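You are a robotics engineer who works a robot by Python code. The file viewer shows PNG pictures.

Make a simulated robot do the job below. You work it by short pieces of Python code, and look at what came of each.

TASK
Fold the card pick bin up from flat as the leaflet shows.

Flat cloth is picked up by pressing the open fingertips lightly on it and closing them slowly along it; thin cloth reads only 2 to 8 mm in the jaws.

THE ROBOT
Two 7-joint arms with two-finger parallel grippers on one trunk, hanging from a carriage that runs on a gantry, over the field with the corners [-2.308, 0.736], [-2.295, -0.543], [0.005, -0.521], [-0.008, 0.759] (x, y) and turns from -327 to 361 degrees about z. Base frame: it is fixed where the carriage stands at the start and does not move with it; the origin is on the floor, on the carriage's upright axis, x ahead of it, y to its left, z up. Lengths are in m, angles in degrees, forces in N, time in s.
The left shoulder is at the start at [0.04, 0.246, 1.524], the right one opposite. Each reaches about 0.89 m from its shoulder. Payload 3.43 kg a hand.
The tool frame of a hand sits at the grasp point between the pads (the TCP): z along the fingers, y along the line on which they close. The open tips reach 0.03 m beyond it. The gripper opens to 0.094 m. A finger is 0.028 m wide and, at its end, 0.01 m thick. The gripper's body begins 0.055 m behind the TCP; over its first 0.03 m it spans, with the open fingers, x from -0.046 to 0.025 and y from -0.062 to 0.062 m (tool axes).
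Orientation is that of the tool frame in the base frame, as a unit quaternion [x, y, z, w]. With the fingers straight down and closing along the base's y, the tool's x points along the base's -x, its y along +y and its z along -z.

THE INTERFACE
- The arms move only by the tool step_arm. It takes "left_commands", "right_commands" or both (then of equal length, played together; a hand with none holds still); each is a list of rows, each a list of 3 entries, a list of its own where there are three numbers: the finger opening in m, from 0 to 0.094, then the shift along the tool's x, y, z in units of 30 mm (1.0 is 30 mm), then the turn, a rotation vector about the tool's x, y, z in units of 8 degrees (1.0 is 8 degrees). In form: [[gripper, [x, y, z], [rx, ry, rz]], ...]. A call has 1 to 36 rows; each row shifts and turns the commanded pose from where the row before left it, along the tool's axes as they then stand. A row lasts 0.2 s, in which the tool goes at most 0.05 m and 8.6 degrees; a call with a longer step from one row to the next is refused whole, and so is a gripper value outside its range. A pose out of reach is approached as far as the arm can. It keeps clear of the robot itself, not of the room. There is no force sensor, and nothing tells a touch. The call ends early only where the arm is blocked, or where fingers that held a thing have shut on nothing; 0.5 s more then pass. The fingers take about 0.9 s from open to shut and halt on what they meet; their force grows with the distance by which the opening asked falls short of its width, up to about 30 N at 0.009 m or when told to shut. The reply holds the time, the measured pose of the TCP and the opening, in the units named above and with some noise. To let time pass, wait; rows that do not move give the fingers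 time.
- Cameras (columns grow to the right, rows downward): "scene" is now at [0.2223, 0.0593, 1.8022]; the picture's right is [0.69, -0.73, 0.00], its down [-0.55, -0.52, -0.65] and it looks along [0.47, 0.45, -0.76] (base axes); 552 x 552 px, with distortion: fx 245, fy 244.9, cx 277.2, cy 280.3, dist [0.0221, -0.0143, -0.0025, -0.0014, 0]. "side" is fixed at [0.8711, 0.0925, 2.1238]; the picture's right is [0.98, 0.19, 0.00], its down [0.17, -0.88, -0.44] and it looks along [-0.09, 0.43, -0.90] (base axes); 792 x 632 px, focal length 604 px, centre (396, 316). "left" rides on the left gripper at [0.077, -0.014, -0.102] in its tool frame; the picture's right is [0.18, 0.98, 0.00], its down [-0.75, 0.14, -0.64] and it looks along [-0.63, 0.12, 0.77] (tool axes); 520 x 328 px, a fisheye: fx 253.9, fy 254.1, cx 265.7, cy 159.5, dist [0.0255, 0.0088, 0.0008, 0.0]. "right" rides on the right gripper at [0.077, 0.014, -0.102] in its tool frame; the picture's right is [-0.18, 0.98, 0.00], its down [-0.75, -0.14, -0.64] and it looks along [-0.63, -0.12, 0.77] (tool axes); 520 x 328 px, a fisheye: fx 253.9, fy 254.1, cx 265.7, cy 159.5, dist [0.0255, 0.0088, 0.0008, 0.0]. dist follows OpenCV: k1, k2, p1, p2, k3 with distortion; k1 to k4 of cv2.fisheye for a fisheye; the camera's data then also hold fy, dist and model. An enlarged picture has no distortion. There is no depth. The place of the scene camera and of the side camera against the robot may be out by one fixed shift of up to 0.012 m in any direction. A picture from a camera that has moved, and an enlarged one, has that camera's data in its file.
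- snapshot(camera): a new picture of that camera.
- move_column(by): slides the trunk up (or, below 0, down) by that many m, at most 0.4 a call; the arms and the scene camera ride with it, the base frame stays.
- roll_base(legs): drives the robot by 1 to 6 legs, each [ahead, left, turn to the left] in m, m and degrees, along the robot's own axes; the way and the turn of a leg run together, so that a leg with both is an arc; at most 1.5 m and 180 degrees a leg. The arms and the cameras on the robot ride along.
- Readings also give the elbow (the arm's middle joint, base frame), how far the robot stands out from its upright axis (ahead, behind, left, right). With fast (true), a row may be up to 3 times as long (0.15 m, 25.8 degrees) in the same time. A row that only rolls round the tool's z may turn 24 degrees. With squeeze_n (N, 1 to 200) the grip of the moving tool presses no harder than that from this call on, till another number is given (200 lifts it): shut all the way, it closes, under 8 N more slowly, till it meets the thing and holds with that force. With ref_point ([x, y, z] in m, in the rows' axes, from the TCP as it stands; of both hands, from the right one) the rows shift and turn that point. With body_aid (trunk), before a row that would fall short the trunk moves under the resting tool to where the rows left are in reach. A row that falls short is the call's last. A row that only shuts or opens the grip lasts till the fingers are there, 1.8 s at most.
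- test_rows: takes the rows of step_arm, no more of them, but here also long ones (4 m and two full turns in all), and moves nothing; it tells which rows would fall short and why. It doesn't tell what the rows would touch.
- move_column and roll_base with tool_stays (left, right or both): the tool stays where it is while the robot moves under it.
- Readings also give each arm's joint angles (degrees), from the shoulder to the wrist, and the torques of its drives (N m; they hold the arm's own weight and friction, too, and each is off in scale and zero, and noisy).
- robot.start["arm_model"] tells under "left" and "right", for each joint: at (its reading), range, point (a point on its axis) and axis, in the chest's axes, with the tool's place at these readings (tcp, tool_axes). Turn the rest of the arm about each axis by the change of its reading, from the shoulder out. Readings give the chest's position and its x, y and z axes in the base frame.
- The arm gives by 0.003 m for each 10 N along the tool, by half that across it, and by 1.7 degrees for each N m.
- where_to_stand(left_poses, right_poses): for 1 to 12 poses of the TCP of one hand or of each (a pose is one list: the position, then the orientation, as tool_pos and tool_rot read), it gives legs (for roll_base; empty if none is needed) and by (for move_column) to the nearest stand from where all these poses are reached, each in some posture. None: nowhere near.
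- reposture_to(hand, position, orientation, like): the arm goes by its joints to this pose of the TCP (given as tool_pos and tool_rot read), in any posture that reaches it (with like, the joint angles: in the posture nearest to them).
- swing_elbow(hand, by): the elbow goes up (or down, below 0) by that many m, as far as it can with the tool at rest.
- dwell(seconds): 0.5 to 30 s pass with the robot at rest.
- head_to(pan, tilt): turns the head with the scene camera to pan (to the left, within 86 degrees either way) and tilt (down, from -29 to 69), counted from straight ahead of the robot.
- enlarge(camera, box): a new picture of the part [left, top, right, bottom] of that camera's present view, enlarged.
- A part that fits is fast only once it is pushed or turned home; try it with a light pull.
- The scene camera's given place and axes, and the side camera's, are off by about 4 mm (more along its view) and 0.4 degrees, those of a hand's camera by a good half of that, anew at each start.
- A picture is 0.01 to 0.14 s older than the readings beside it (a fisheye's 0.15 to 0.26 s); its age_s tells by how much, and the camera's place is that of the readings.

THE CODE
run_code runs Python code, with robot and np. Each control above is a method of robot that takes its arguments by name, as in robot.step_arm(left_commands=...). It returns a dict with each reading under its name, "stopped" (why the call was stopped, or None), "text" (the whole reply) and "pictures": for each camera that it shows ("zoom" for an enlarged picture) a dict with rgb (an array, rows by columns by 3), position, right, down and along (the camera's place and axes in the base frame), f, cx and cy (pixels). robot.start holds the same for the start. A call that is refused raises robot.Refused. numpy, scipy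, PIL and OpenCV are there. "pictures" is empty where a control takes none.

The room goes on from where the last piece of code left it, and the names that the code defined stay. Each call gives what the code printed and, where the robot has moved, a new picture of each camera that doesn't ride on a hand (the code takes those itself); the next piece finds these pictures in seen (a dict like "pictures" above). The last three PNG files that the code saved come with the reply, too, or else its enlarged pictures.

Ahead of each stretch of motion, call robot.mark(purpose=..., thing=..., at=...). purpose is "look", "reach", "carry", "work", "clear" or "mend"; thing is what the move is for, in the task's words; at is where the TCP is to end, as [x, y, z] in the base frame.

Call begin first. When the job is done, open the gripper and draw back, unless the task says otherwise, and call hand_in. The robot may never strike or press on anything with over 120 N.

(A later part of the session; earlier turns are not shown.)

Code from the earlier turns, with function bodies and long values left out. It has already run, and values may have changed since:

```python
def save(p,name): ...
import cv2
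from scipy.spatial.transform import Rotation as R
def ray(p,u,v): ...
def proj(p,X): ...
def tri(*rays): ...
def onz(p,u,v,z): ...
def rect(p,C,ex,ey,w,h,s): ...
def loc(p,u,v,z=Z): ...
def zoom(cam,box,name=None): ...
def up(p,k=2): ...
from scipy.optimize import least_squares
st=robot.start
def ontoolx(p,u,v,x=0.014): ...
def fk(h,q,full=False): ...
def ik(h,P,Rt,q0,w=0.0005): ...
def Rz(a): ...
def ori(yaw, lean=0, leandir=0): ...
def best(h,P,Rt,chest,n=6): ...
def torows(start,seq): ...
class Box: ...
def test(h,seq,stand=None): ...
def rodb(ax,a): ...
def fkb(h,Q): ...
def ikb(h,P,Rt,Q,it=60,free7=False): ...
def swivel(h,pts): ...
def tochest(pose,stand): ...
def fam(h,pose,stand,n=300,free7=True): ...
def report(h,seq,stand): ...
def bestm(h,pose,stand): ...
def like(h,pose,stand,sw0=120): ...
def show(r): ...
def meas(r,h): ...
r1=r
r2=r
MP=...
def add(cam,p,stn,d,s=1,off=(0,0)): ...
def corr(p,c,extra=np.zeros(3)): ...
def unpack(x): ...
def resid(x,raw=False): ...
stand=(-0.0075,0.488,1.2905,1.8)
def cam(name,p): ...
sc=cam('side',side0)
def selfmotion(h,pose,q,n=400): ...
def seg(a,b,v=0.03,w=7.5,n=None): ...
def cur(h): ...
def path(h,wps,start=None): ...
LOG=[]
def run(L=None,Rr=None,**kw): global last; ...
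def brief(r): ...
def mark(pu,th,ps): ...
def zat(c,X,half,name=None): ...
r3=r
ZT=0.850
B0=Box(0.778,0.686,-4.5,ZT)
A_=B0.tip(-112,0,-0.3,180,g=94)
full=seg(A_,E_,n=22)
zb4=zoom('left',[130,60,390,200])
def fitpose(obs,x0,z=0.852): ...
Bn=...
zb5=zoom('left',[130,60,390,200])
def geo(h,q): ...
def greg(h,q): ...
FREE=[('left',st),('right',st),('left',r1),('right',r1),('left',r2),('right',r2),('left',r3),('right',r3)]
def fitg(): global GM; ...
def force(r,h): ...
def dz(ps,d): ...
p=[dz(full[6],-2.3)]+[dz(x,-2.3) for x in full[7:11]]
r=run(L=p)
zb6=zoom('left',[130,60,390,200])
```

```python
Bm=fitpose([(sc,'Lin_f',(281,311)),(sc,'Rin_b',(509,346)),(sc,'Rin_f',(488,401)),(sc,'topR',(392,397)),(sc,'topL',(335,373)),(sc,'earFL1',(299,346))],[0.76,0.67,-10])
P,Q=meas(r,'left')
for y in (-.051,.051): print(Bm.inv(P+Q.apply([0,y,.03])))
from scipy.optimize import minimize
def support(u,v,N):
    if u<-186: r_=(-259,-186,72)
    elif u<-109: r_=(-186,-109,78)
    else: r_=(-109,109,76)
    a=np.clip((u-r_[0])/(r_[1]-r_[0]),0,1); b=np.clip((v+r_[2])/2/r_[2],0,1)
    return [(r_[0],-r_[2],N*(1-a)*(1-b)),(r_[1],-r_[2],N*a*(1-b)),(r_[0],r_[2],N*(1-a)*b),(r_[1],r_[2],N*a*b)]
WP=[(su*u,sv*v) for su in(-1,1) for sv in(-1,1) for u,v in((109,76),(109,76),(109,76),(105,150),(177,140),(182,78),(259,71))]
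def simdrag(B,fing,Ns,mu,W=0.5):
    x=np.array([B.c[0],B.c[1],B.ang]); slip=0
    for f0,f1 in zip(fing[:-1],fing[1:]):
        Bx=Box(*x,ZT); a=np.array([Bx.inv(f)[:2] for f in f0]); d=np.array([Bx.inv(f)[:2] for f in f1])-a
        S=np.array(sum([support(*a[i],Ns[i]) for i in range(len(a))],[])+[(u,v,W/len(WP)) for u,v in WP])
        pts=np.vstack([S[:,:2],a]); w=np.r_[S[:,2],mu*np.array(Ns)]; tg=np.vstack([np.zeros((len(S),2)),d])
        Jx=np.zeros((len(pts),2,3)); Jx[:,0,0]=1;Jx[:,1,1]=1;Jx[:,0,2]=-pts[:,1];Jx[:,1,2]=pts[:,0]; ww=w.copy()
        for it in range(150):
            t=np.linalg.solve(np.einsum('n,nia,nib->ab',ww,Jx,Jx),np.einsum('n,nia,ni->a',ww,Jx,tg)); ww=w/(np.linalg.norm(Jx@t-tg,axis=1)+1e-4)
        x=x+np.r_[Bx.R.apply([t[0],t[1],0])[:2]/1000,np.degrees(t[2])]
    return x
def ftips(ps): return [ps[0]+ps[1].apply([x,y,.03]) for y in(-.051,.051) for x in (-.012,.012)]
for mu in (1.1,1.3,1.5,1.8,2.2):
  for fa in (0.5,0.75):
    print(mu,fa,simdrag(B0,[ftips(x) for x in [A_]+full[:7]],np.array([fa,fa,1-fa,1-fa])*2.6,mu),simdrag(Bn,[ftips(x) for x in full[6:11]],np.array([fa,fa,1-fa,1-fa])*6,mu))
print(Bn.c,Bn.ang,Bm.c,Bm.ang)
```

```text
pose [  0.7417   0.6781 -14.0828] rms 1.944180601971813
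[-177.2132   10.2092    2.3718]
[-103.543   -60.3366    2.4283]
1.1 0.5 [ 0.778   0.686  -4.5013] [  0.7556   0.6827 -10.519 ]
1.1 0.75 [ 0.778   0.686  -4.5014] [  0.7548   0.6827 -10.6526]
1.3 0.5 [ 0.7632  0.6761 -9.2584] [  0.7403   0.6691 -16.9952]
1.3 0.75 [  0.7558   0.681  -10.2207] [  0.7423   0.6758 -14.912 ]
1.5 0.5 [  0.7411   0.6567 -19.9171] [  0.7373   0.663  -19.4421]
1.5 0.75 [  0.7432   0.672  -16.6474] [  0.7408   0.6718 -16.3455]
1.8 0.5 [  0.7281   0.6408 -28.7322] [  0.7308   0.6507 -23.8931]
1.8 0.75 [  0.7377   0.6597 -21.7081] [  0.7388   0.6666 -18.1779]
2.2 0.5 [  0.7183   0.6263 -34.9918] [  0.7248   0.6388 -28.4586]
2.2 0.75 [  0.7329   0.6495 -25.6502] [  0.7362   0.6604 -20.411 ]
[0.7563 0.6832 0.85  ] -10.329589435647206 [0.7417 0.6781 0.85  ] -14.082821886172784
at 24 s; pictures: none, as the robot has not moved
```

```python
def sim2(B,ps,mu,k,N=12,bias=0.0):
    x=np.array([B.c[0],B.c[1],B.ang])
    for a,b in zip(ps[:-1],ps[1:]):
        d=b[0]-a[0]; d/=np.linalg.norm(d)+1e-9; fa=np.clip(0.5+bias-k*(d@a[1].apply([0,1,0])),0.02,0.98)
        x=simdrag(Box(*x,ZT),[ftips(a),ftips(b)],np.array([fa,fa,1-fa,1-fa])*N/2,mu)
    return x
def pivpath(Ba,Bb,up_,ug,n=18,z=-2.5,vp=0):
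    out=[]
    for t in np.linspace(0,1,n+1):
        pv=Ba.p(up_,vp,0)*(1-t)+Bb.p(up_,vp,0)*t; an=Ba.ang*(1-t)+Bb.ang*t; c=pv-Rz(an).apply([up_/1000,vp/1000,0])
        out.append(Box(c[0],c[1],an,ZT).tip(ug,0,z,180,g=94))
    return out
B1=Box(0.475,0.55,-95,ZT)
for ug in (-112,-130):
 for up_ in (-200,-260,-330,-400):
    ps=pivpath(Bm,B1,up_,ug); print(ug,up_,'len',round(sum(np.linalg.norm(a[0]-b[0]) for a,b in zip(ps[:-1],ps[1:])),3),'miny',round(min(p[0][1] for p in ps),3),[sim2(Bm,ps,mu,0.25,bias=b) for mu,b in((1.25,0),(1.3,0),(1.3,0.1))])
for Bx in (B1,Box(0.475,0.54,-88,ZT)):
  for lv in (15,25): print(bestm('right',Bx.tip(88,157,-25,90,lu=15,lv=lv,g=94,ty=-47),stand))
```

```text
-112 -200 len 0.161 miny 0.658 [array([  0.6197,   0.5957, -41.7364]), array([  0.6112,   0.5885, -45.1351]), array([  0.6215,   0.5977, -40.9662])]
-112 -260 len 0.174 miny 0.649 [array([  0.6085,   0.5858, -47.6735]), array([  0.6001,   0.5796, -50.7548]), array([  0.6102,   0.5878, -46.8898])]
-112 -330 len 0.194 miny 0.636 [array([  0.603 ,   0.5877, -48.6571]), array([  0.5937,   0.5807, -52.2247]), array([  0.6048,   0.5892, -47.9598])]
-112 -400 len 0.218 miny 0.623 [array([  0.5942,   0.5831, -51.5726]), array([  0.5833,   0.5753, -55.9818]), array([  0.5956,   0.5841, -51.049 ])]
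-130 -200 len 0.138 miny 0.676 [array([  0.6415,   0.6094, -38.1886]), array([  0.6333,   0.6013, -41.545 ]), array([  0.6432,   0.6114, -37.4657])]
-130 -260 len 0.149 miny 0.666 [array([  0.63  ,   0.5972, -43.9968]), array([  0.6211,   0.5896, -47.2179]), array([  0.632 ,   0.5994, -43.1821])]
-130 -330 len 0.17 miny 0.653 [array([  0.6117,   0.588 , -50.4601]), array([  0.602 ,   0.5809, -53.9397]), array([  0.6135,   0.5895, -49.8162])]
-130 -400 len 0.195 miny 0.639 [array([  0.5993,   0.5811, -54.6408]), array([  0.5893,   0.5742, -58.2468]), array([  0.6002,   0.5815, -54.385 ])]
(np.float64(21.026701747927756), array([  81.6131,   -1.9733, -125.6172,   32.7183,  -59.2014,   44.849 ,   51.7341]), (np.float64(125.82757496700422), np.float64(151.9291518568175)))
(np.float64(13.031792971624204), array([ 59.6619,  -9.807 ,  19.8513,  15.0318, -31.4541, -96.9193, -48.6793]), (np.float64(29.931740310042485), np.float64(29.931740310042485)))
(np.float64(14.537890291719838), array([ 58.5476,  -8.4621,  11.8472,  16.7996, -51.7719, -88.7142, -35.7565]), (np.float64(27.549497733823973), np.float64(42.01991811578967)))
(-99, None, None)
at 24 s; pictures: none, as the robot has not moved
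```

```python
for ang in (-24,-30,-36):
    c=np.array([0.50,0.635,0])+Rz(ang).apply([0.1,0,0]); Bt=Box(c[0],c[1],ang,ZT)
    ps=pivpath(Bm,Bt,-260,-100,12); print(Bt.c,ang,Bt.p(88,-150,0),[sim2(Bm,ps,mu,0.25,bias=b) for mu,b in((1.25,0),(1.3,0),(1.3,0.1))])
```

```text
[0.5914 0.5943 0.85  ] -24 [0.6107 0.4215 0.85  ] [array([  0.5916,   0.5944, -23.9213]), array([  0.5916,   0.5944, -23.9335]), array([  0.5916,   0.5944, -23.9227])]
[0.5866 0.585  0.85  ] -30 [0.5878 0.4111 0.85  ] [array([  0.5875,   0.5855, -29.6769]), array([  0.5874,   0.5854, -29.7477]), array([  0.5876,   0.5856, -29.6495])]
[0.5809 0.5762 0.85  ] -36 [0.5639 0.4031 0.85  ] [array([  0.5839,   0.5785, -34.6756]), array([  0.583 ,   0.5774, -35.1933]), array([  0.585 ,   0.5799, -34.0043])]
at 24 s; pictures: none, as the robot has not moved
```

```python
ang=-33; c=np.array([0.50,0.645,0])+Rz(ang).apply([0.1,0,0]); Bt=Box(c[0],c[1],ang,ZT)
ps=pivpath(Bm,Bt,-260,-100,11,z=-2.2)
p=path('left',[(dz(cur('left'),10),0.03),(Bm.tip(-100,0,8,180,g=94),0.03),(ps[0],0.006)])
print(test('left',p+ps[1:])['text'])
mark('mend','card blank',p[-1]); r=run(L=p); print(force(r,'left'))
zb7=zoom('left',[130,60,390,200])
if not r['stopped']:
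    mark('carry','card blank',ps[-1]); r=run(L=ps[1:]); print(force(r,'left'))
zb8=zoom('left',[130,60,390,200]); save(np.hstack([zb7['rgb'],zb8['rgb']]),'b.png')
```

```text
every row is in reach
t 26.4 chest [-0.0082, 0.4888, 1.2904]
left [0.6458 0.7031 0.8824] err mm [1.1 0.7 4.6] deg [-0.2  0.   0.1] g 0.094 
   q [81.8, 0.1, -127.0, 21.5, -66.1, 30.2, 15.1] tq [20.72, 1.67, 2.3, -3.86, 0.76, -0.4, -0.04] elb [0.3559, 0.7244, 1.2237]
right [0.5591 0.4158 0.9876] err mm [ 1.1  0.6 -0.4] deg [-0.  -0.2 -0. ] g 0.0941 
   q [95.5, 22.9, -109.1, 76.1, -61.7, 23.4, 81.2] tq [24.2, -0.07, 8.0, -2.26, 0.61, 0.25, -0.02] elb [0.3659, 0.1466, 1.3131]
(array([-4.1, -2. , 10.8]), array([-5.32,  2.09, -0.68, -0.07,  0.67, -0.8 , -0.04]))
t 29.3 chest [-0.0072, 0.4886, 1.2907]
left [0.5003 0.6446 0.8833] err mm [ 0.3 -0.4  5.5] deg [ 0.2 -0.1  0.1] g 0.094 
   q [84.0, 24.7, -106.8, 83.8, -70.3, -3.5, 25.0] tq [17.0, 1.42, 6.52, 0.84, -0.08, 0.86, -0.11] elb [0.339, 0.8587, 1.247]
right [0.5594 0.4142 0.9887] err mm [ 1.4 -1.   0.7] deg [-0.  -0.2 -0. ] g 0.0941 
   q [95.5, 22.9, -109.1, 76.1, -61.7, 23.4, 81.2] tq [25.35, 0.11, 8.58, -1.99, 0.49, 0.37, 0.05] elb [0.3654, 0.146, 1.313]
(array([2.2, 0.2, 7. ]), array([-5.17,  1.31, -1.82,  0.54, -0.26,  0.48, -0.11]))
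at 29 s; pictures: scene, side, b.png
```

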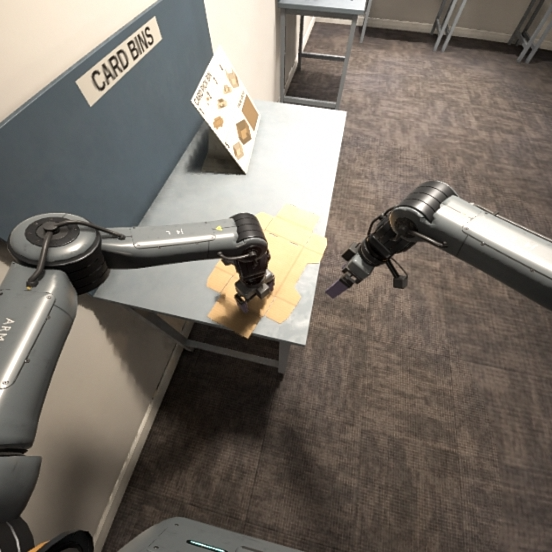

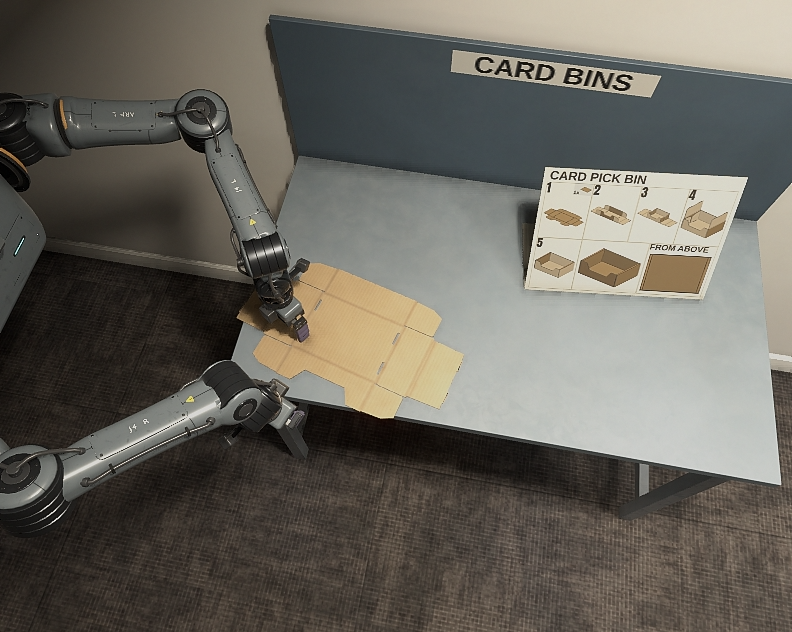

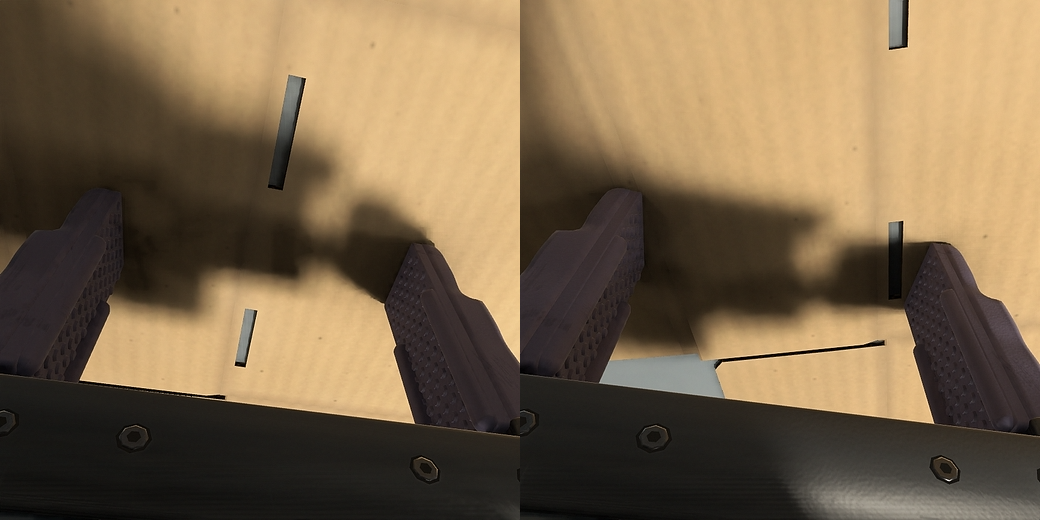

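```python
OUT=[(-105,-150),(-70,-150),(-50,-115.6),(50,-115.6),(70,-150),(105,-150),(105,-148),(152.6,-144.5),(177.5,-132),(177.5,-80),(182.3,-78),(182.3,-74),(259.5,-71),(259.5,71),(182.3,74),(182.3,78),(177.5,80),(177.5,132),(152.6,144.5),(105,148),(105,150)]
OUT=OUT+[(-u,v) for u,v in OUT[:5:-1]]
def draw(p,polys,k=1,col=(255,0,0)):
    im=up(p,k).copy()
    for X in polys:
        X=np.array(X); X=np.concatenate([np.linspace(a,b,6) for a,b in zip(X[:-1],X[1:])])
        cv2.polylines(im,[np.round((proj(p,X)*k-0.5)*16).astype(np.int32)],False,col,1,cv2.LINE_AA,4)
    return im
Bc=fitpose([(sc,'Lin_f',(237,316)),(sc,'Rin_b',(464,356)),(sc,'Rin_f',(439,409)),(sc,'topR',(346,403)),(sc,'topL',(288,377)),(sc,'earFL1',(254,353)),(sc,'earFR1',(393,418))],[0.63,0.62,-20])
P,Q=meas(r,'left')
for y in (-.051,.051): print(Bc.inv(P+Q.apply([0,y,.03])))
TAB=[np.array([0.3895,1.134,ZT]),np.array([0.3975,0.4725,ZT]),np.array([1.5915,0.484,ZT])]
z=cam('side',zoom('side',[230,250,470,430])); save(draw(z,[[Bc.p(u*.998,v*.998,2) for u,v in OUT+OUT[:1]],TAB],1.5),'a.png')
z=cam('right',zoom('right',[130,40,390,220])); save(draw(z,[[Bc.p(u*.998,v*.998,2) for u,v in OUT+OUT[:1]],[np.array([0.45,0.473,ZT]),np.array([0.8,0.4765,ZT])]],2),'b.png'); zr=z
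print(Bc.p(70,-150,0),Bc.p(105,-150,0))
```

```text
pose [  0.6447   0.6426 -15.    ] rms 1.914245071778346
[-188.5204  -19.6808    3.2923]
[-91.4417 -50.9812   3.3083]
[0.6735 0.4796 0.85  ] [0.7073 0.4705 0.85  ]
at 29 s; pictures: a.png, b.png
```

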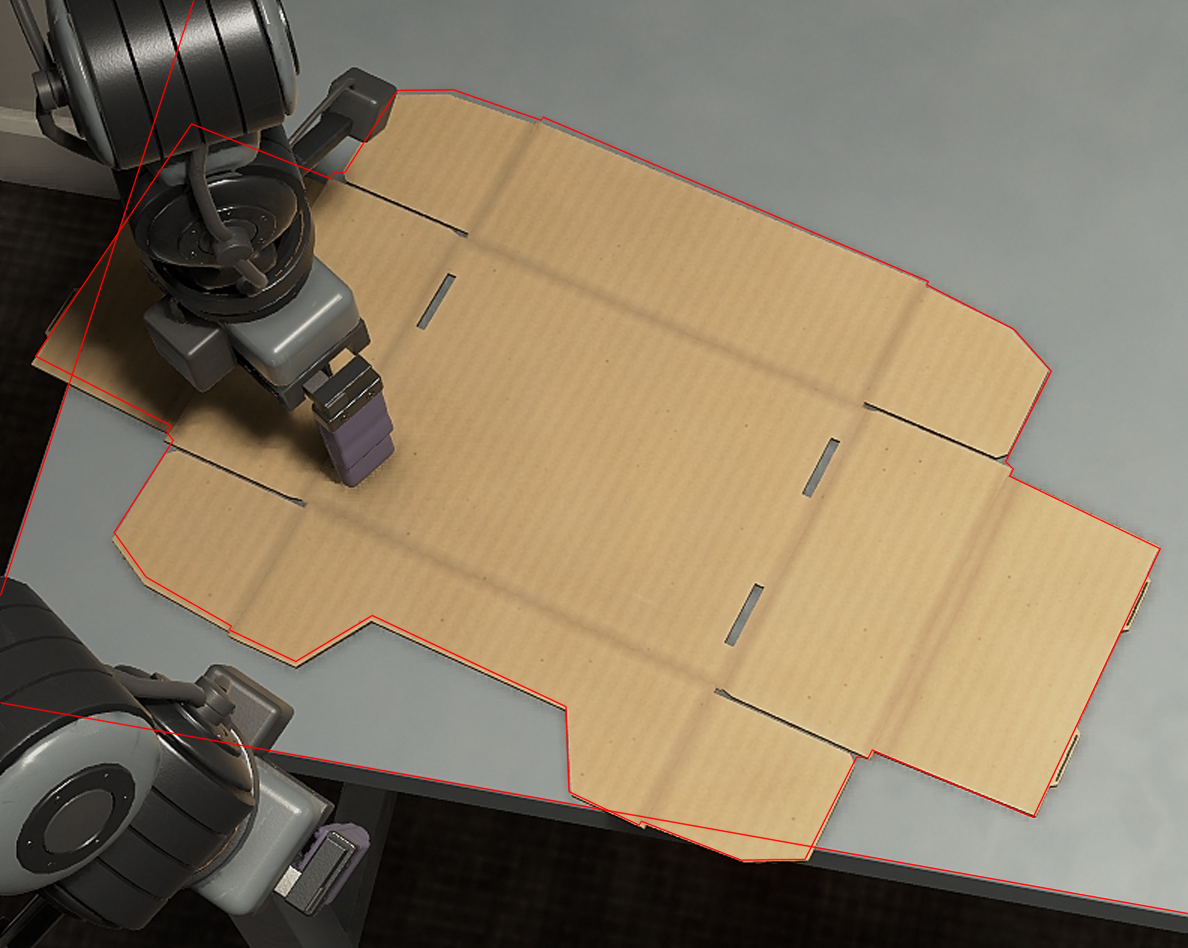

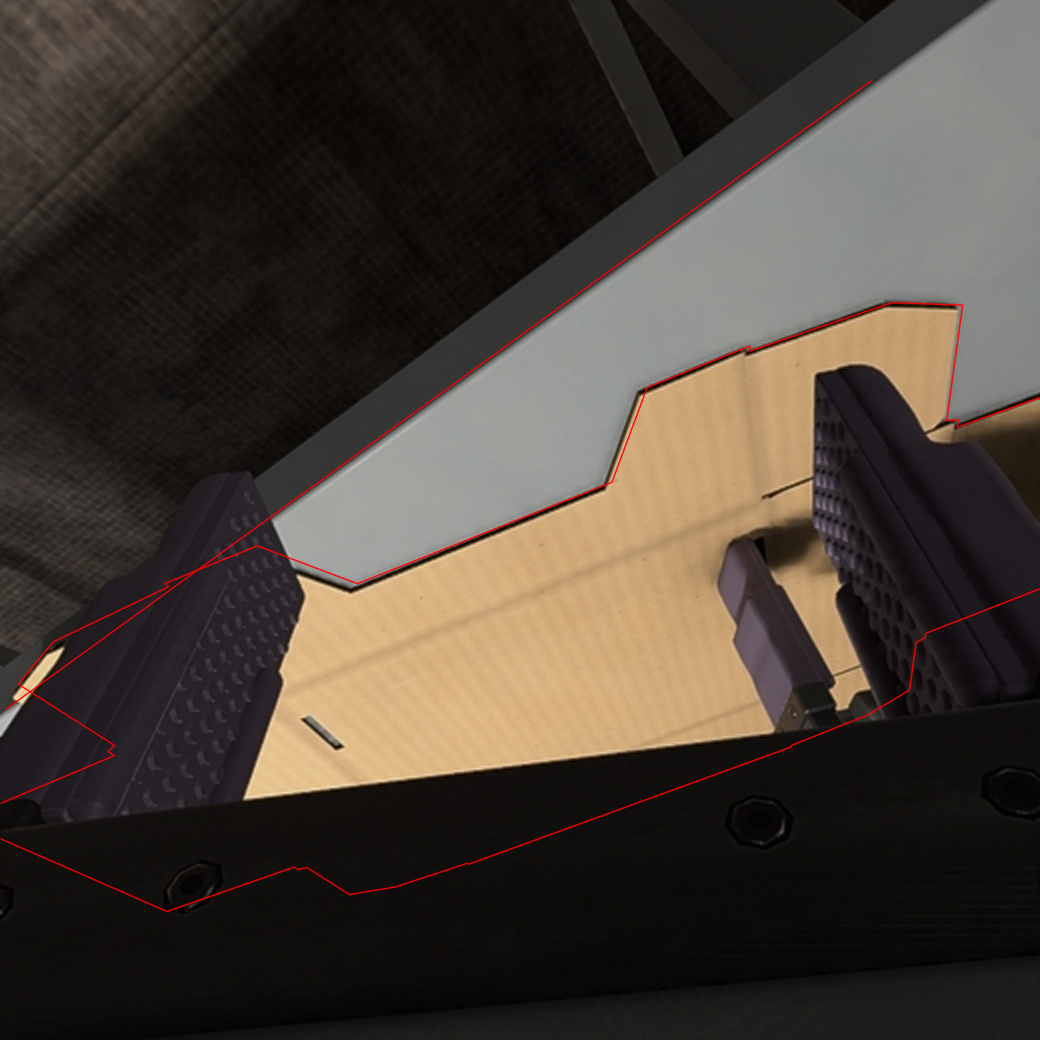

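```python
Bc=Box(0.6445,0.6415,-14.8,ZT)
g0=Bc.tip(-58,30,-2.2,180,g=94); g1=(g0[0]+np.array([-0.085,-0.060,0]),g0[1],g0[2])
p=path('left',[(dz(cur('left'),11),0.03),(dz(g0,11),0.03),(g0,0.006)])
Be=Box(0.589,0.602,-14.8,ZT)
pr=seg(cur('right'),Be.tip(87,-165,40,90,lv=-22,g=66,ty=33),n=15)
pl=seg(g0,g1,n=8)
print(len(p),test('left',p+pl)['text'],test('right',pr+[Be.tip(87,-160,-17,90,lv=-22,g=66,ty=33),Be.tip(87,-145,-17,90,lv=-22,g=66,ty=33),Be.tip(87,-125,35,90,lv=-22,g=66,ty=33),Be.tip(87,-95,47,90,lv=-22,g=20,ty=10)])['text'])
```

```text
7 every row is in reach every row is in reach
at 29 s; pictures: scene, side
```

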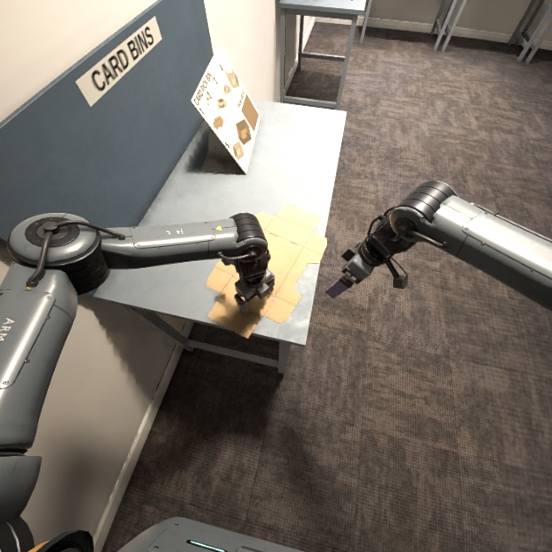

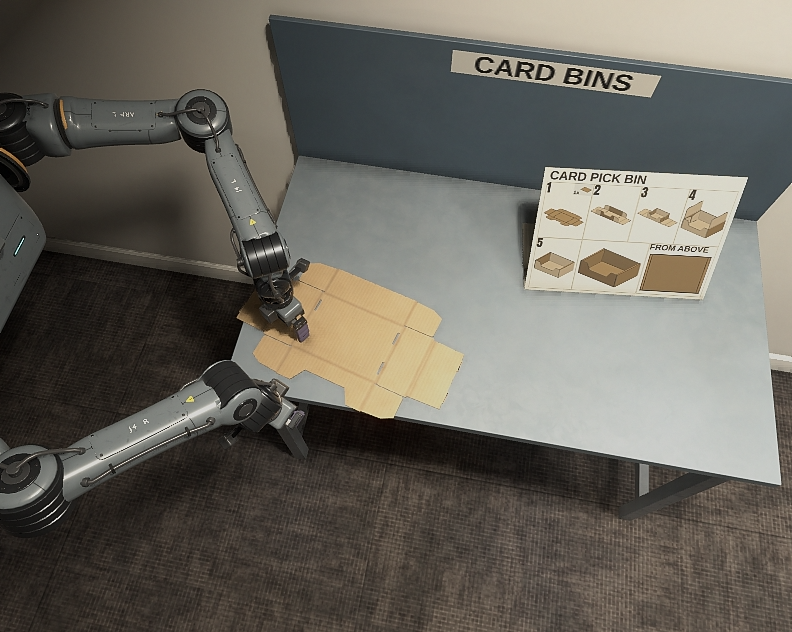

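```python
mark('carry','card blank',g1); r=run(L=p+pl,Rr=pr); print(force(r,'left'),force(r,'right'))
def outl(B): return [B.p(u*.998,v*.998,2) for u,v in OUT+OUT[:1]]
zA=cam('side',zoom('side',[200,260,450,450])); save(draw(zA,[outl(Be),TAB],1.5),'a.png')
zB=cam('right',zoom('right',[130,40,390,220])); save(draw(zB,[outl(Be)[:9]],2),'b.png')
```

```text
t 33.4 chest [-0.0061, 0.4892, 1.2929]
left [0.5144 0.6252 0.8831] err mm [ 3.3 -0.1  5.3] deg [ 0.1 -0.2  0. ] g 0.094 
   q [81.6, 21.0, -103.2, 78.2, -72.7, -4.6, 41.1] tq [15.3, -0.56, 5.44, 1.48, 0.23, 1.09, -0.04] elb [0.3427, 0.8392, 1.2373]
right [0.6355 0.4376 0.9305] err mm [-0.4 -1.4  0.3] deg [-0.1  0.  -0.2] g 0.0661 
   q [94.8, 12.5, -127.5, 62.6, -35.8, 25.8, -10.2] tq [26.91, 0.59, 6.65, -4.27, 0.91, 0.08, 0.02] elb [0.3774, 0.203, 1.3011]
(array([ 3. ,  1.7, 11.6]), array([-7.47, -0.52, -2.96,  1.04, -0.04,  0.78, -0.04])) (array([-2.8, -0.9, -1.9]), array([ 2.25,  0.52,  0.45, -1.55,  0.88, -0.28, -0.13]))
at 33 s; pictures: scene, side, a.png, b.png
```

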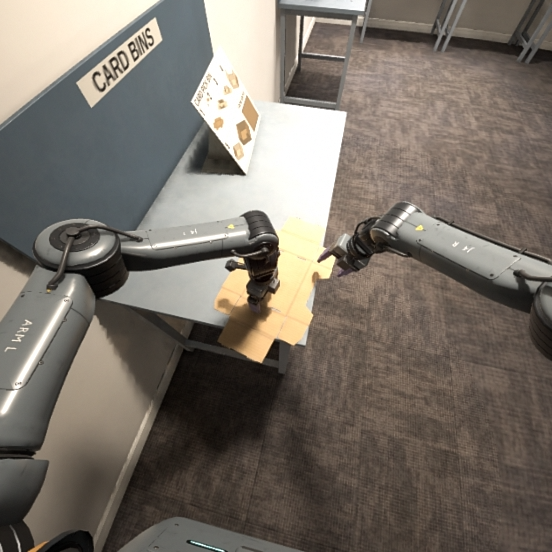

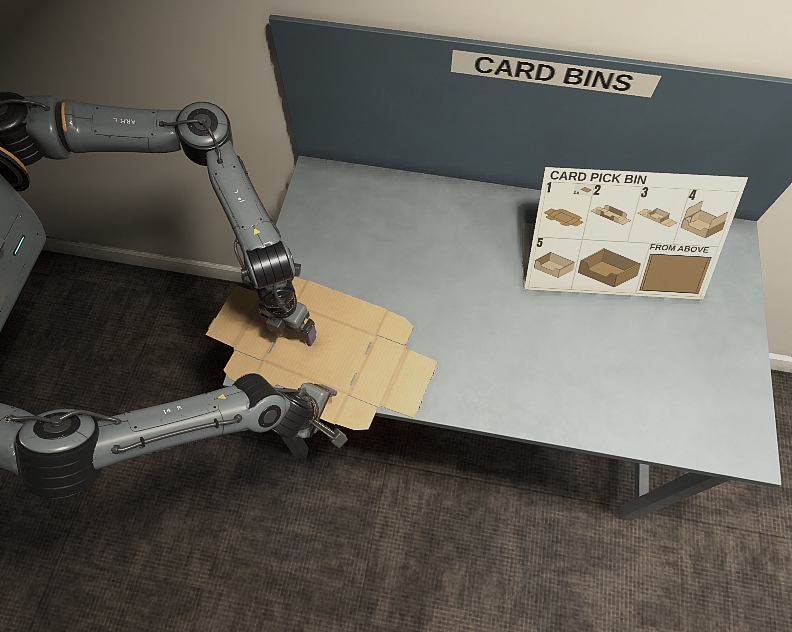

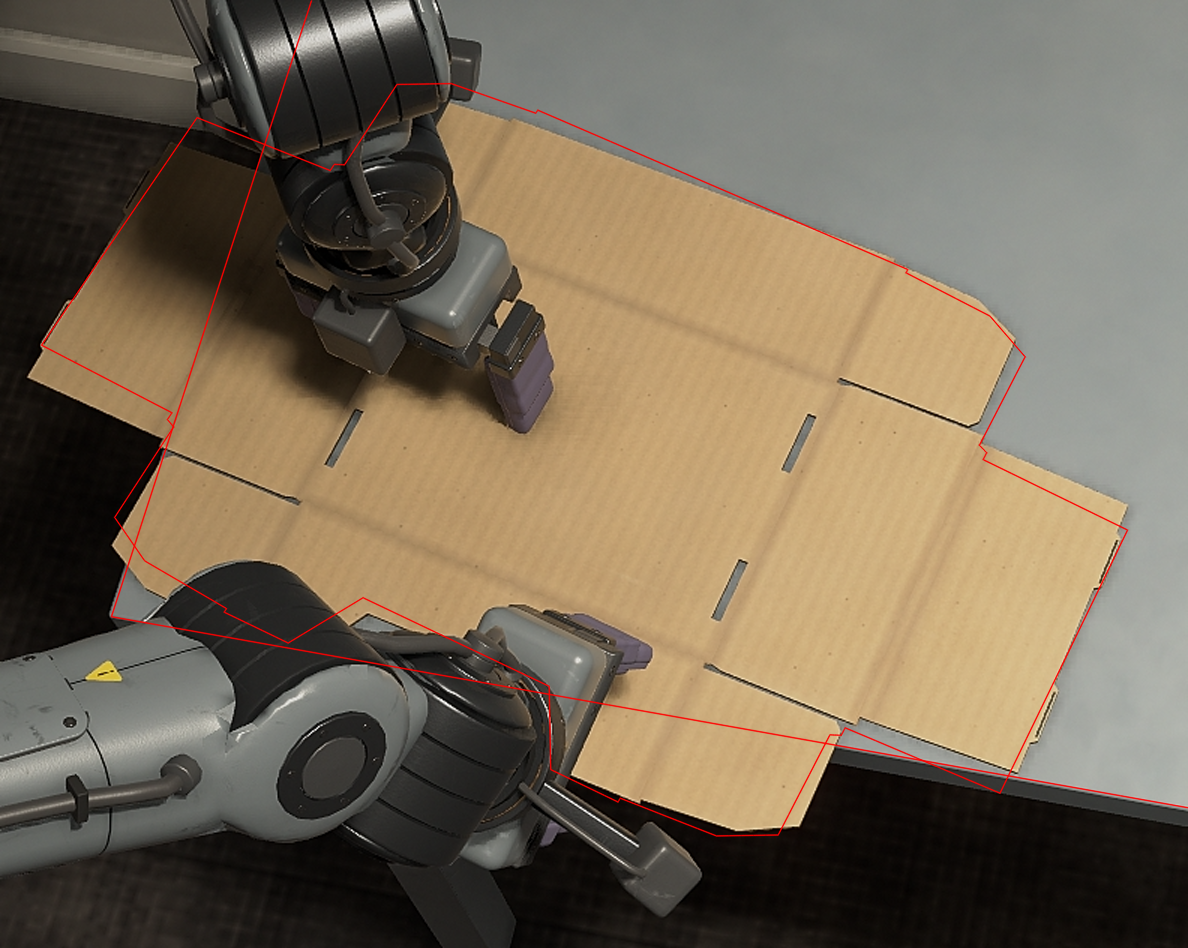

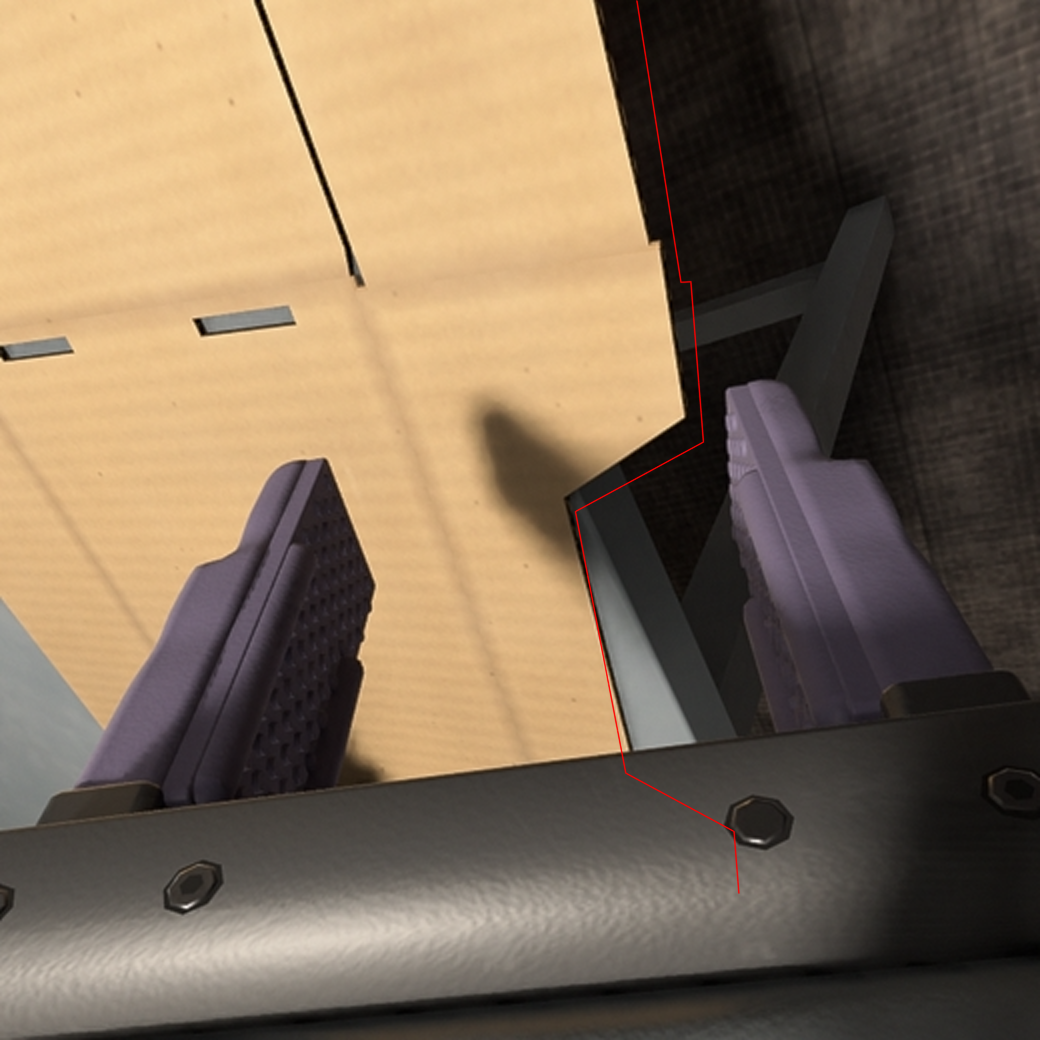

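```python
def ob(p,d,s): return [(p,k,(uv[0]/s,uv[1]/s)) for k,uv in d.items()]
oA=ob(zA,{'Lslot_f':(344,438),'Rslot_f':(729,590),'Rslot_b':(799,443),'Rin_b':(1128,506),'Rin_f':(1018,771),'earBR1':(1015,339)},1.5)
oB=ob(zB,{'Rslot_f':(245,320.5),'topR':(686,417),'notchR':(565,497),(105.5,-149.8):(660,241)},2)
fitpose(oA,[0.59,0.6,-12]); fitpose(oB,[0.59,0.6,-12]); Bf=fitpose(oA+oB,[0.59,0.6,-12])
for p_,k,uv in oB: print(k,Bf.inv(onz(p_,*uv,0.852)))
for uv in [(400,400),(500,680),(500,265),(150,310)]: print('crease',Bf.inv(onz(zB,uv[0]/2,uv[1]/2,0.852)))
P,Q=meas(r,'left'); print([Bf.inv(P+Q.apply([0,y,.03])) for y in (-.051,.051)])
HV=76.0; LW=73.5
def walltip(th,s,tilt):
    # outward coordinate and height of the pad's tip edge, wall edge touching the pad s above the tip
    t=np.radians(th); a=np.radians(tilt)
    o=HV+LW*np.cos(t)+1.5*np.sin(t); z=1.5+LW*np.sin(t)-1.5*np.cos(t)
    return o-s*np.sin(a),z-s*np.cos(a)
def fw(B,o,z,g,tilt=22,u=86): return B.tip(u,-o,z,90,lv=-tilt,g=g,ty=g/2)
wp=[(fw(Bf,158,4,66),0.025),(fw(Bf,154,-16,66),0.015),(fw(Bf,145,-17,66),0.012)]
for th,s_,g in [(0,13,66),(8,13,66),(16,14,66),(25,15,66),(34,17,66),(43,20,60),(52,22,48),(60,24,36),(66,24,24),(68,24,14)]: wp.append((fw(Bf,*walltip(th,s_,22),g),0.02))
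pr=path('right',wp); print(len(pr),test('right',pr)['text'])
```

```text
pose [  0.5876   0.5992 -11.4935] rms 0.37873748823454617
pose [  0.5868   0.6016 -11.434 ] rms 0.525550947862019
pose [  0.5875   0.6005 -11.6964] rms 0.9353057270977087
Rslot_f [101.1447 -38.3331   2.    ]
topR [  69.0422 -148.3929    2.    ]
notchR [  49.0352 -114.3052    2.    ]
(105.5, -149.8) [ 106.0214 -148.4093    2.    ]
crease [ 77.411  -75.8756   2.    ]
crease [-17.7231 -75.3708   2.    ]
crease [ 105.762  -113.0197    2.    ]
crease [106.8414  -8.395    2.    ]
[array([-127.4305,   12.1774,    2.9757]), array([-25.5797,   6.6672,   3.2248])]
15 every row is in reach
at 33 s; pictures: scene, side
```

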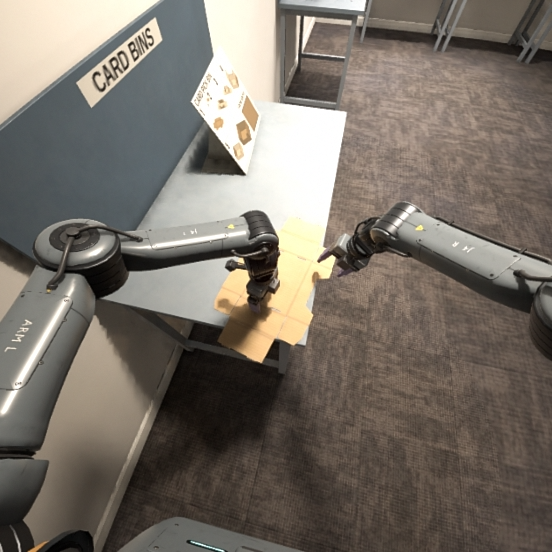

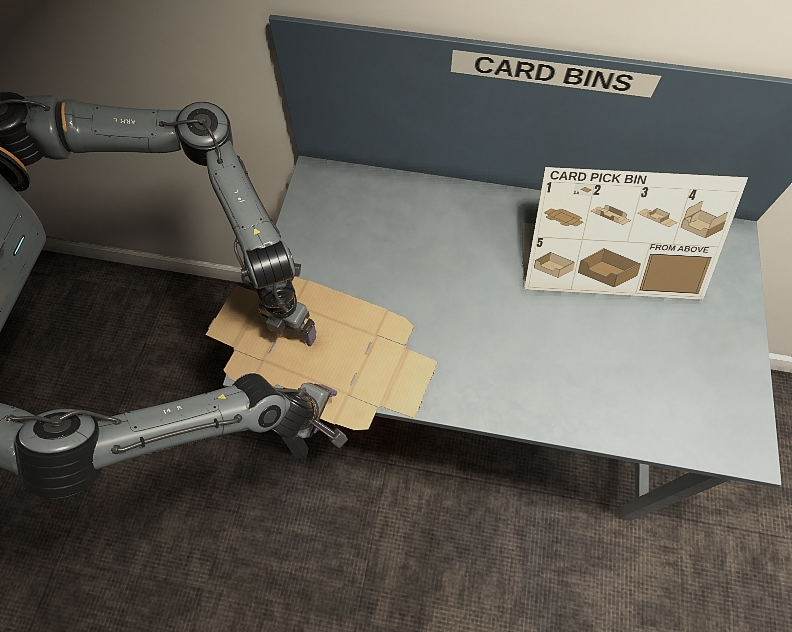

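```python
Bf=Box(0.5874,0.6015,-11.5,ZT)
wp=[(fw(Bf,158,4,66),0.025),(fw(Bf,154,-16,66),0.015),(fw(Bf,145,-17,66),0.012)]
for th,s_,g in [(0,13,66),(8,13,66),(16,14,66),(25,15,66),(34,17,66),(43,20,60),(52,22,48),(60,24,36),(66,24,24),(68,24,14)]: wp.append((fw(Bf,*walltip(th,s_,22),g),0.02))
pr=path('right',wp); mark('work','front wall',pr[-1]); r=run(Rr=pr); print(force(r,'right'))
def model(B,a):
    # a: angles F,Bk, ears FL,FR,BL,BR, sides L=(outer,c1,c2), R=(...)
    polys=[]
    for sv,key in ((-1,'F'),(1,'B')):
        t=np.radians(a.get(key,0)); d=np.array([0,sv*np.cos(t),np.sin(t)]); n=np.array([0,-sv*np.sin(t),np.cos(t)]); o=np.array([0,sv*HV,1.5]); eu=np.array([1.,0,0])
        w=[(-105,0),(-105,73.5)]+([(-70,73.5),(-50,39.5),(50,39.5),(70,73.5)] if sv<0 else [])+[(105,73.5),(105,0),(-105,0)]
        polys.append([B.p(*(o+eu*u+d*h)) for u,h in w])
        for su,k2 in ((-1,'L'),(1,'R')):
            e=np.radians(a.get(key+k2,0)); de=su*eu*np.cos(e)+n*np.sin(e)
            polys.append([B.p(*(o+eu*su*105+de*l+d*h)) for l,h in [(0,71.5),(47.3,68.2),(72.2,55.7),(72.2,7.5),(68.5,3.8),(0,2.6)]])
    for su,k2 in ((-1,'L'),(1,'R')):
        t=np.radians(np.cumsum(a.get(k2,(0,0,0)))); pts=[np.array([107.5,1.5])]
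        for l,tt in zip((74.4,6,71.2),t): pts.append(pts[-1]+l*np.array([np.cos(tt),np.sin(tt)]))
        for i,(w0,w1) in enumerate(((78,78),(74,74),(74,71))):
            polys.append([B.p(su*pts[j][0],w_,pts[j][1]) for j,w_ in ((i,w0),(i+1,w1),(i+1,-w1),(i,-w0),(i,w0))])
    return polys
def hands(name='h.png',polys=[]):
    global HL,HR
    HL=cam('left',robot.snapshot(camera='left')['pictures']['left']); HR=cam('right',robot.snapshot(camera='right')['pictures']['right'])
    save(np.vstack([draw(HL,polys,2),draw(HR,polys,2)]),name)
hands(polys=model(Bf,{'F':68})[:3])
zS=cam('scene',zoom('scene',[220,220,370,370])); save(draw(zS,model(Bf,{'F':68}),2),'a.png')
```

```text
t 36.8 chest [-0.0073, 0.4884, 1.292]
left [0.5137 0.6247 0.8841] err mm [ 2.6 -0.6  6.3] deg [0.3 0.  0.6] g 0.094 
   q [81.6, 21.1, -103.0, 78.5, -72.8, -4.7, 41.7] tq [15.8, -0.34, 5.48, 0.53, 0.59, 0.73, -0.28] elb [0.3467, 0.8385, 1.2346]
right [0.6518 0.4821 0.9276] err mm [ 0.2 -3.6  0.3] deg [-0.5 -0.4 -0.4] g 0.0148 
   q [91.0, 3.6, -125.5, 49.1, -39.6, 30.4, -15.3] tq [27.31, -0.87, 6.7, -3.45, 1.41, 0.61, 0.01] elb [0.3798, 0.2583, 1.2797]
(array([-1.8, -3.6, -2.4]), array([ 2.08, -0.94,  1.32, -0.42,  1.41,  0.27, -0.14]))
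at 37 s; pictures: scene, side, h.png, a.png
```

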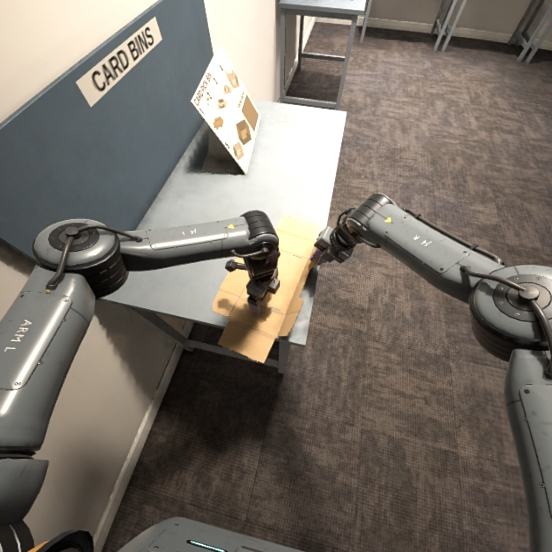

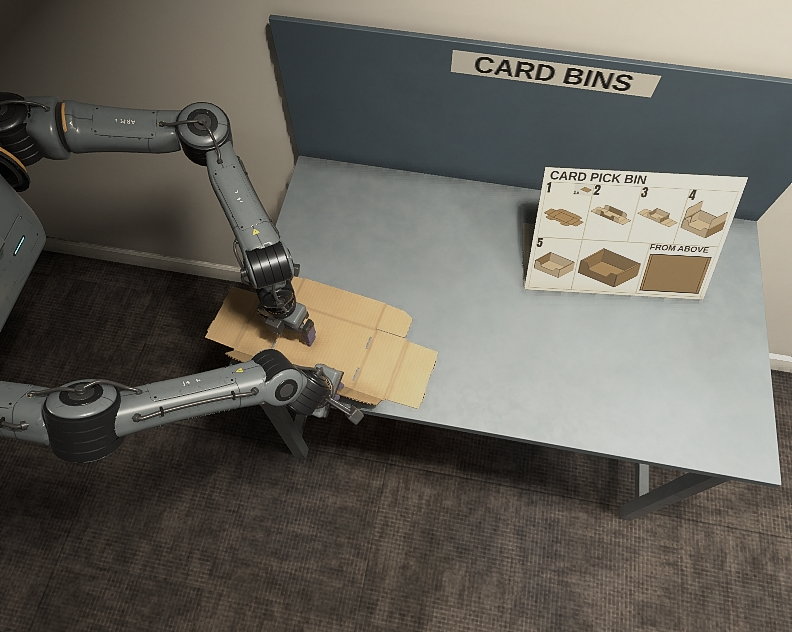

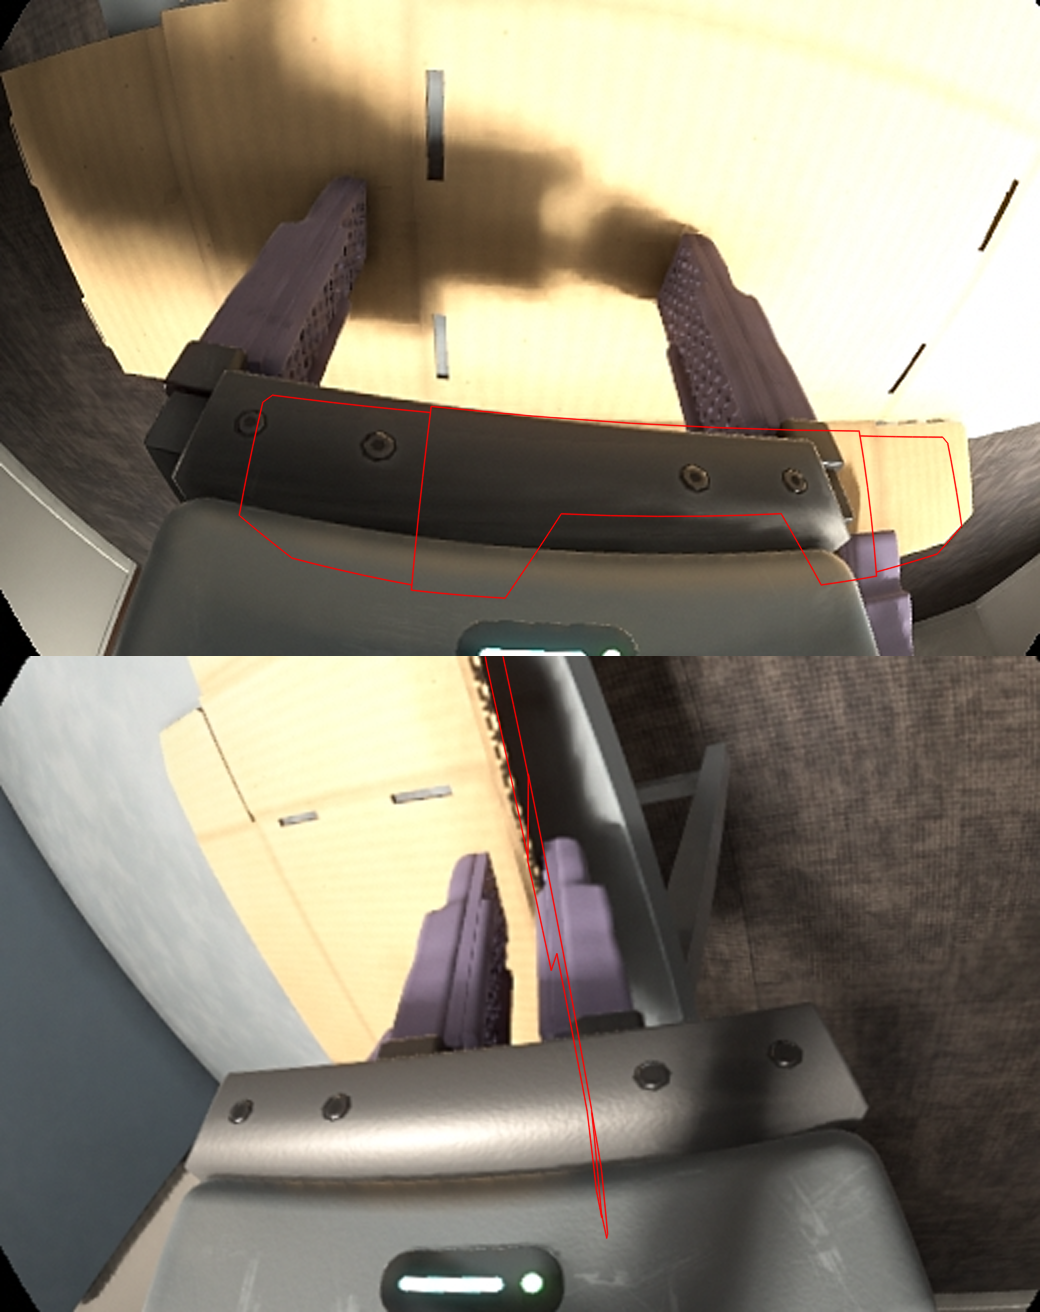

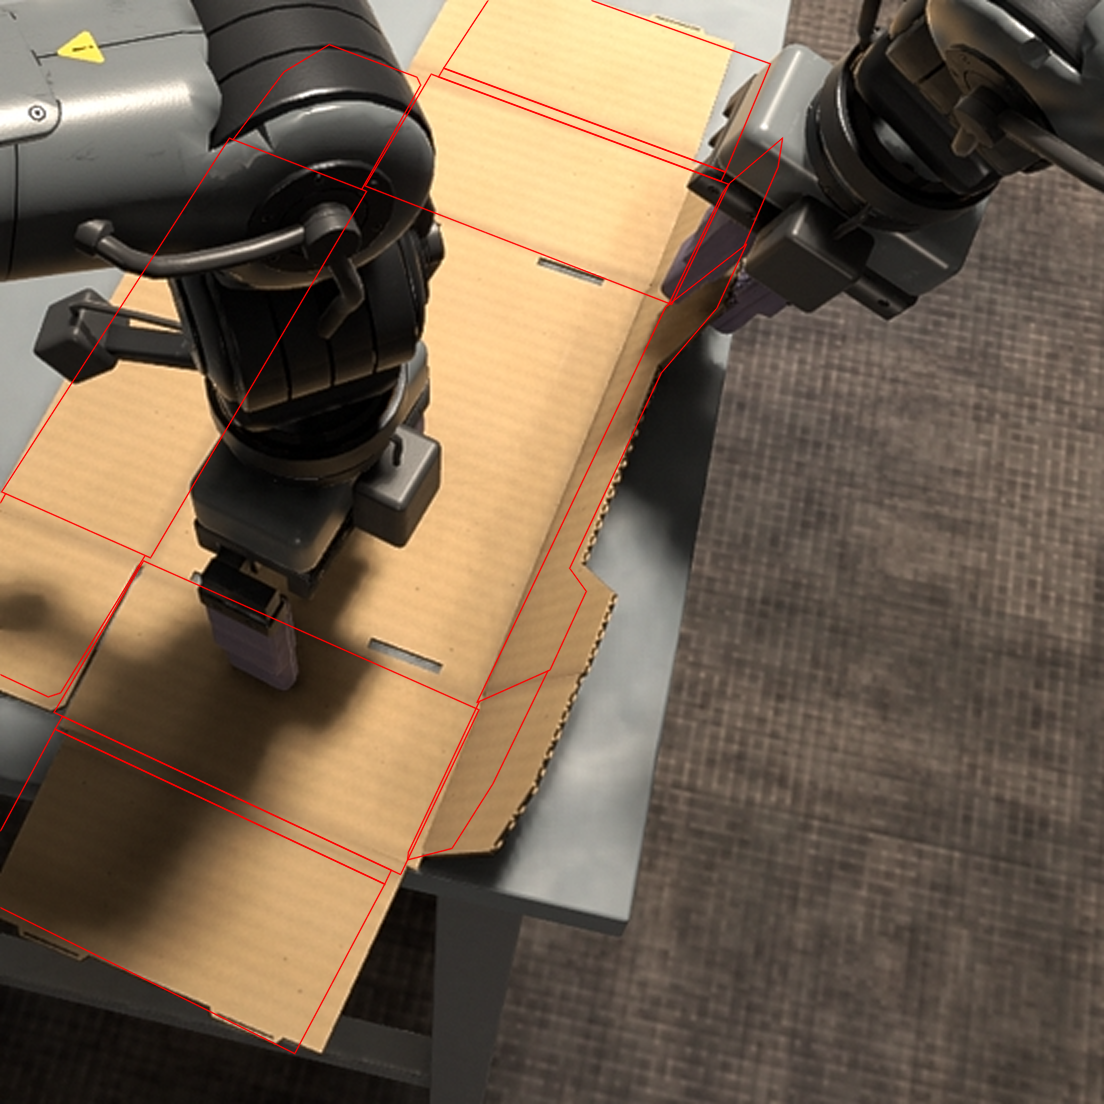

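```python
zA=cam('side',zoom('side',[200,260,450,450])); save(up(zA,1.5),'a.png')
zB=cam('right',zoom('right',[130,0,390,200])); save(up(zB,2),'b.png')
def wallpt(sv,th,u,h,off=0):
    t=np.radians(th); return np.array([u,sv*(HV+h*np.cos(t)-off*np.sin(t)),1.5+h*np.sin(t)+off*np.cos(t)])
def fit6(obs,x0,flat=False):
    # obs: (pic, uv, fn(extra params)->box point mm)
    def f(x):
        Q=Rz(x[2])*R.from_rotvec(np.radians([x[4],x[5],0])); c=np.array([x[0],x[1],ZT+x[3]/1000]); out=[]
        for p,uv,fn in obs:
            X=c+Q.apply(np.array(fn(x[6:]) if callable(fn) else fn,float)/1000); o,d=ray(p,*uv); out.append(np.cross(X-o,d)*1000)
        return np.concatenate(out+[np.array(x[3:6])*(100 if flat else 0.05)])
    s=least_squares(f,x0,x_scale='jac'); print('fit',s.x,'res',np.round(np.linalg.norm(s.fun[:-3].reshape(-1,3),axis=1),1)); return s.x
def m3(k): return (*MP[k],2)
o_=[(zS,(405.5/2,655.5/2),m3('Lslot_f')),(zS,(570.5/2,271.5/2),m3('Rslot_f')),(HL,(435/2,125/2),m3('Lslot_b')),(HL,(441/2,347/2),m3('Lslot_f')),(HL,(907/2,368/2),m3('Rslot_f')),(HL,(999/2,215/2),m3('Rslot_b')),
(HR,(421.5/2,(795-656)/2),m3('Rslot_f')),(HR,(298/2,(819-656)/2),m3('Rslot_b')),(zS,(611/2,597/2),lambda a:wallpt(-1,a[0],-70,73.5,.5)),(zS,(582/2,566/2),lambda a:wallpt(-1,a[0],-50,39.5,.5))]
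x=fit6(o_,[0.587,0.6,-9,0,0,0,60])
```

```text
fit [ 0.5865  0.6072 -8.0757  1.5979  0.0247 -0.5118 58.1132] res [1.9 1.  0.8 0.2 1.4 1.  1.2 1.3 0.7 0.9]
at 37 s; pictures: a.png, b.png
```

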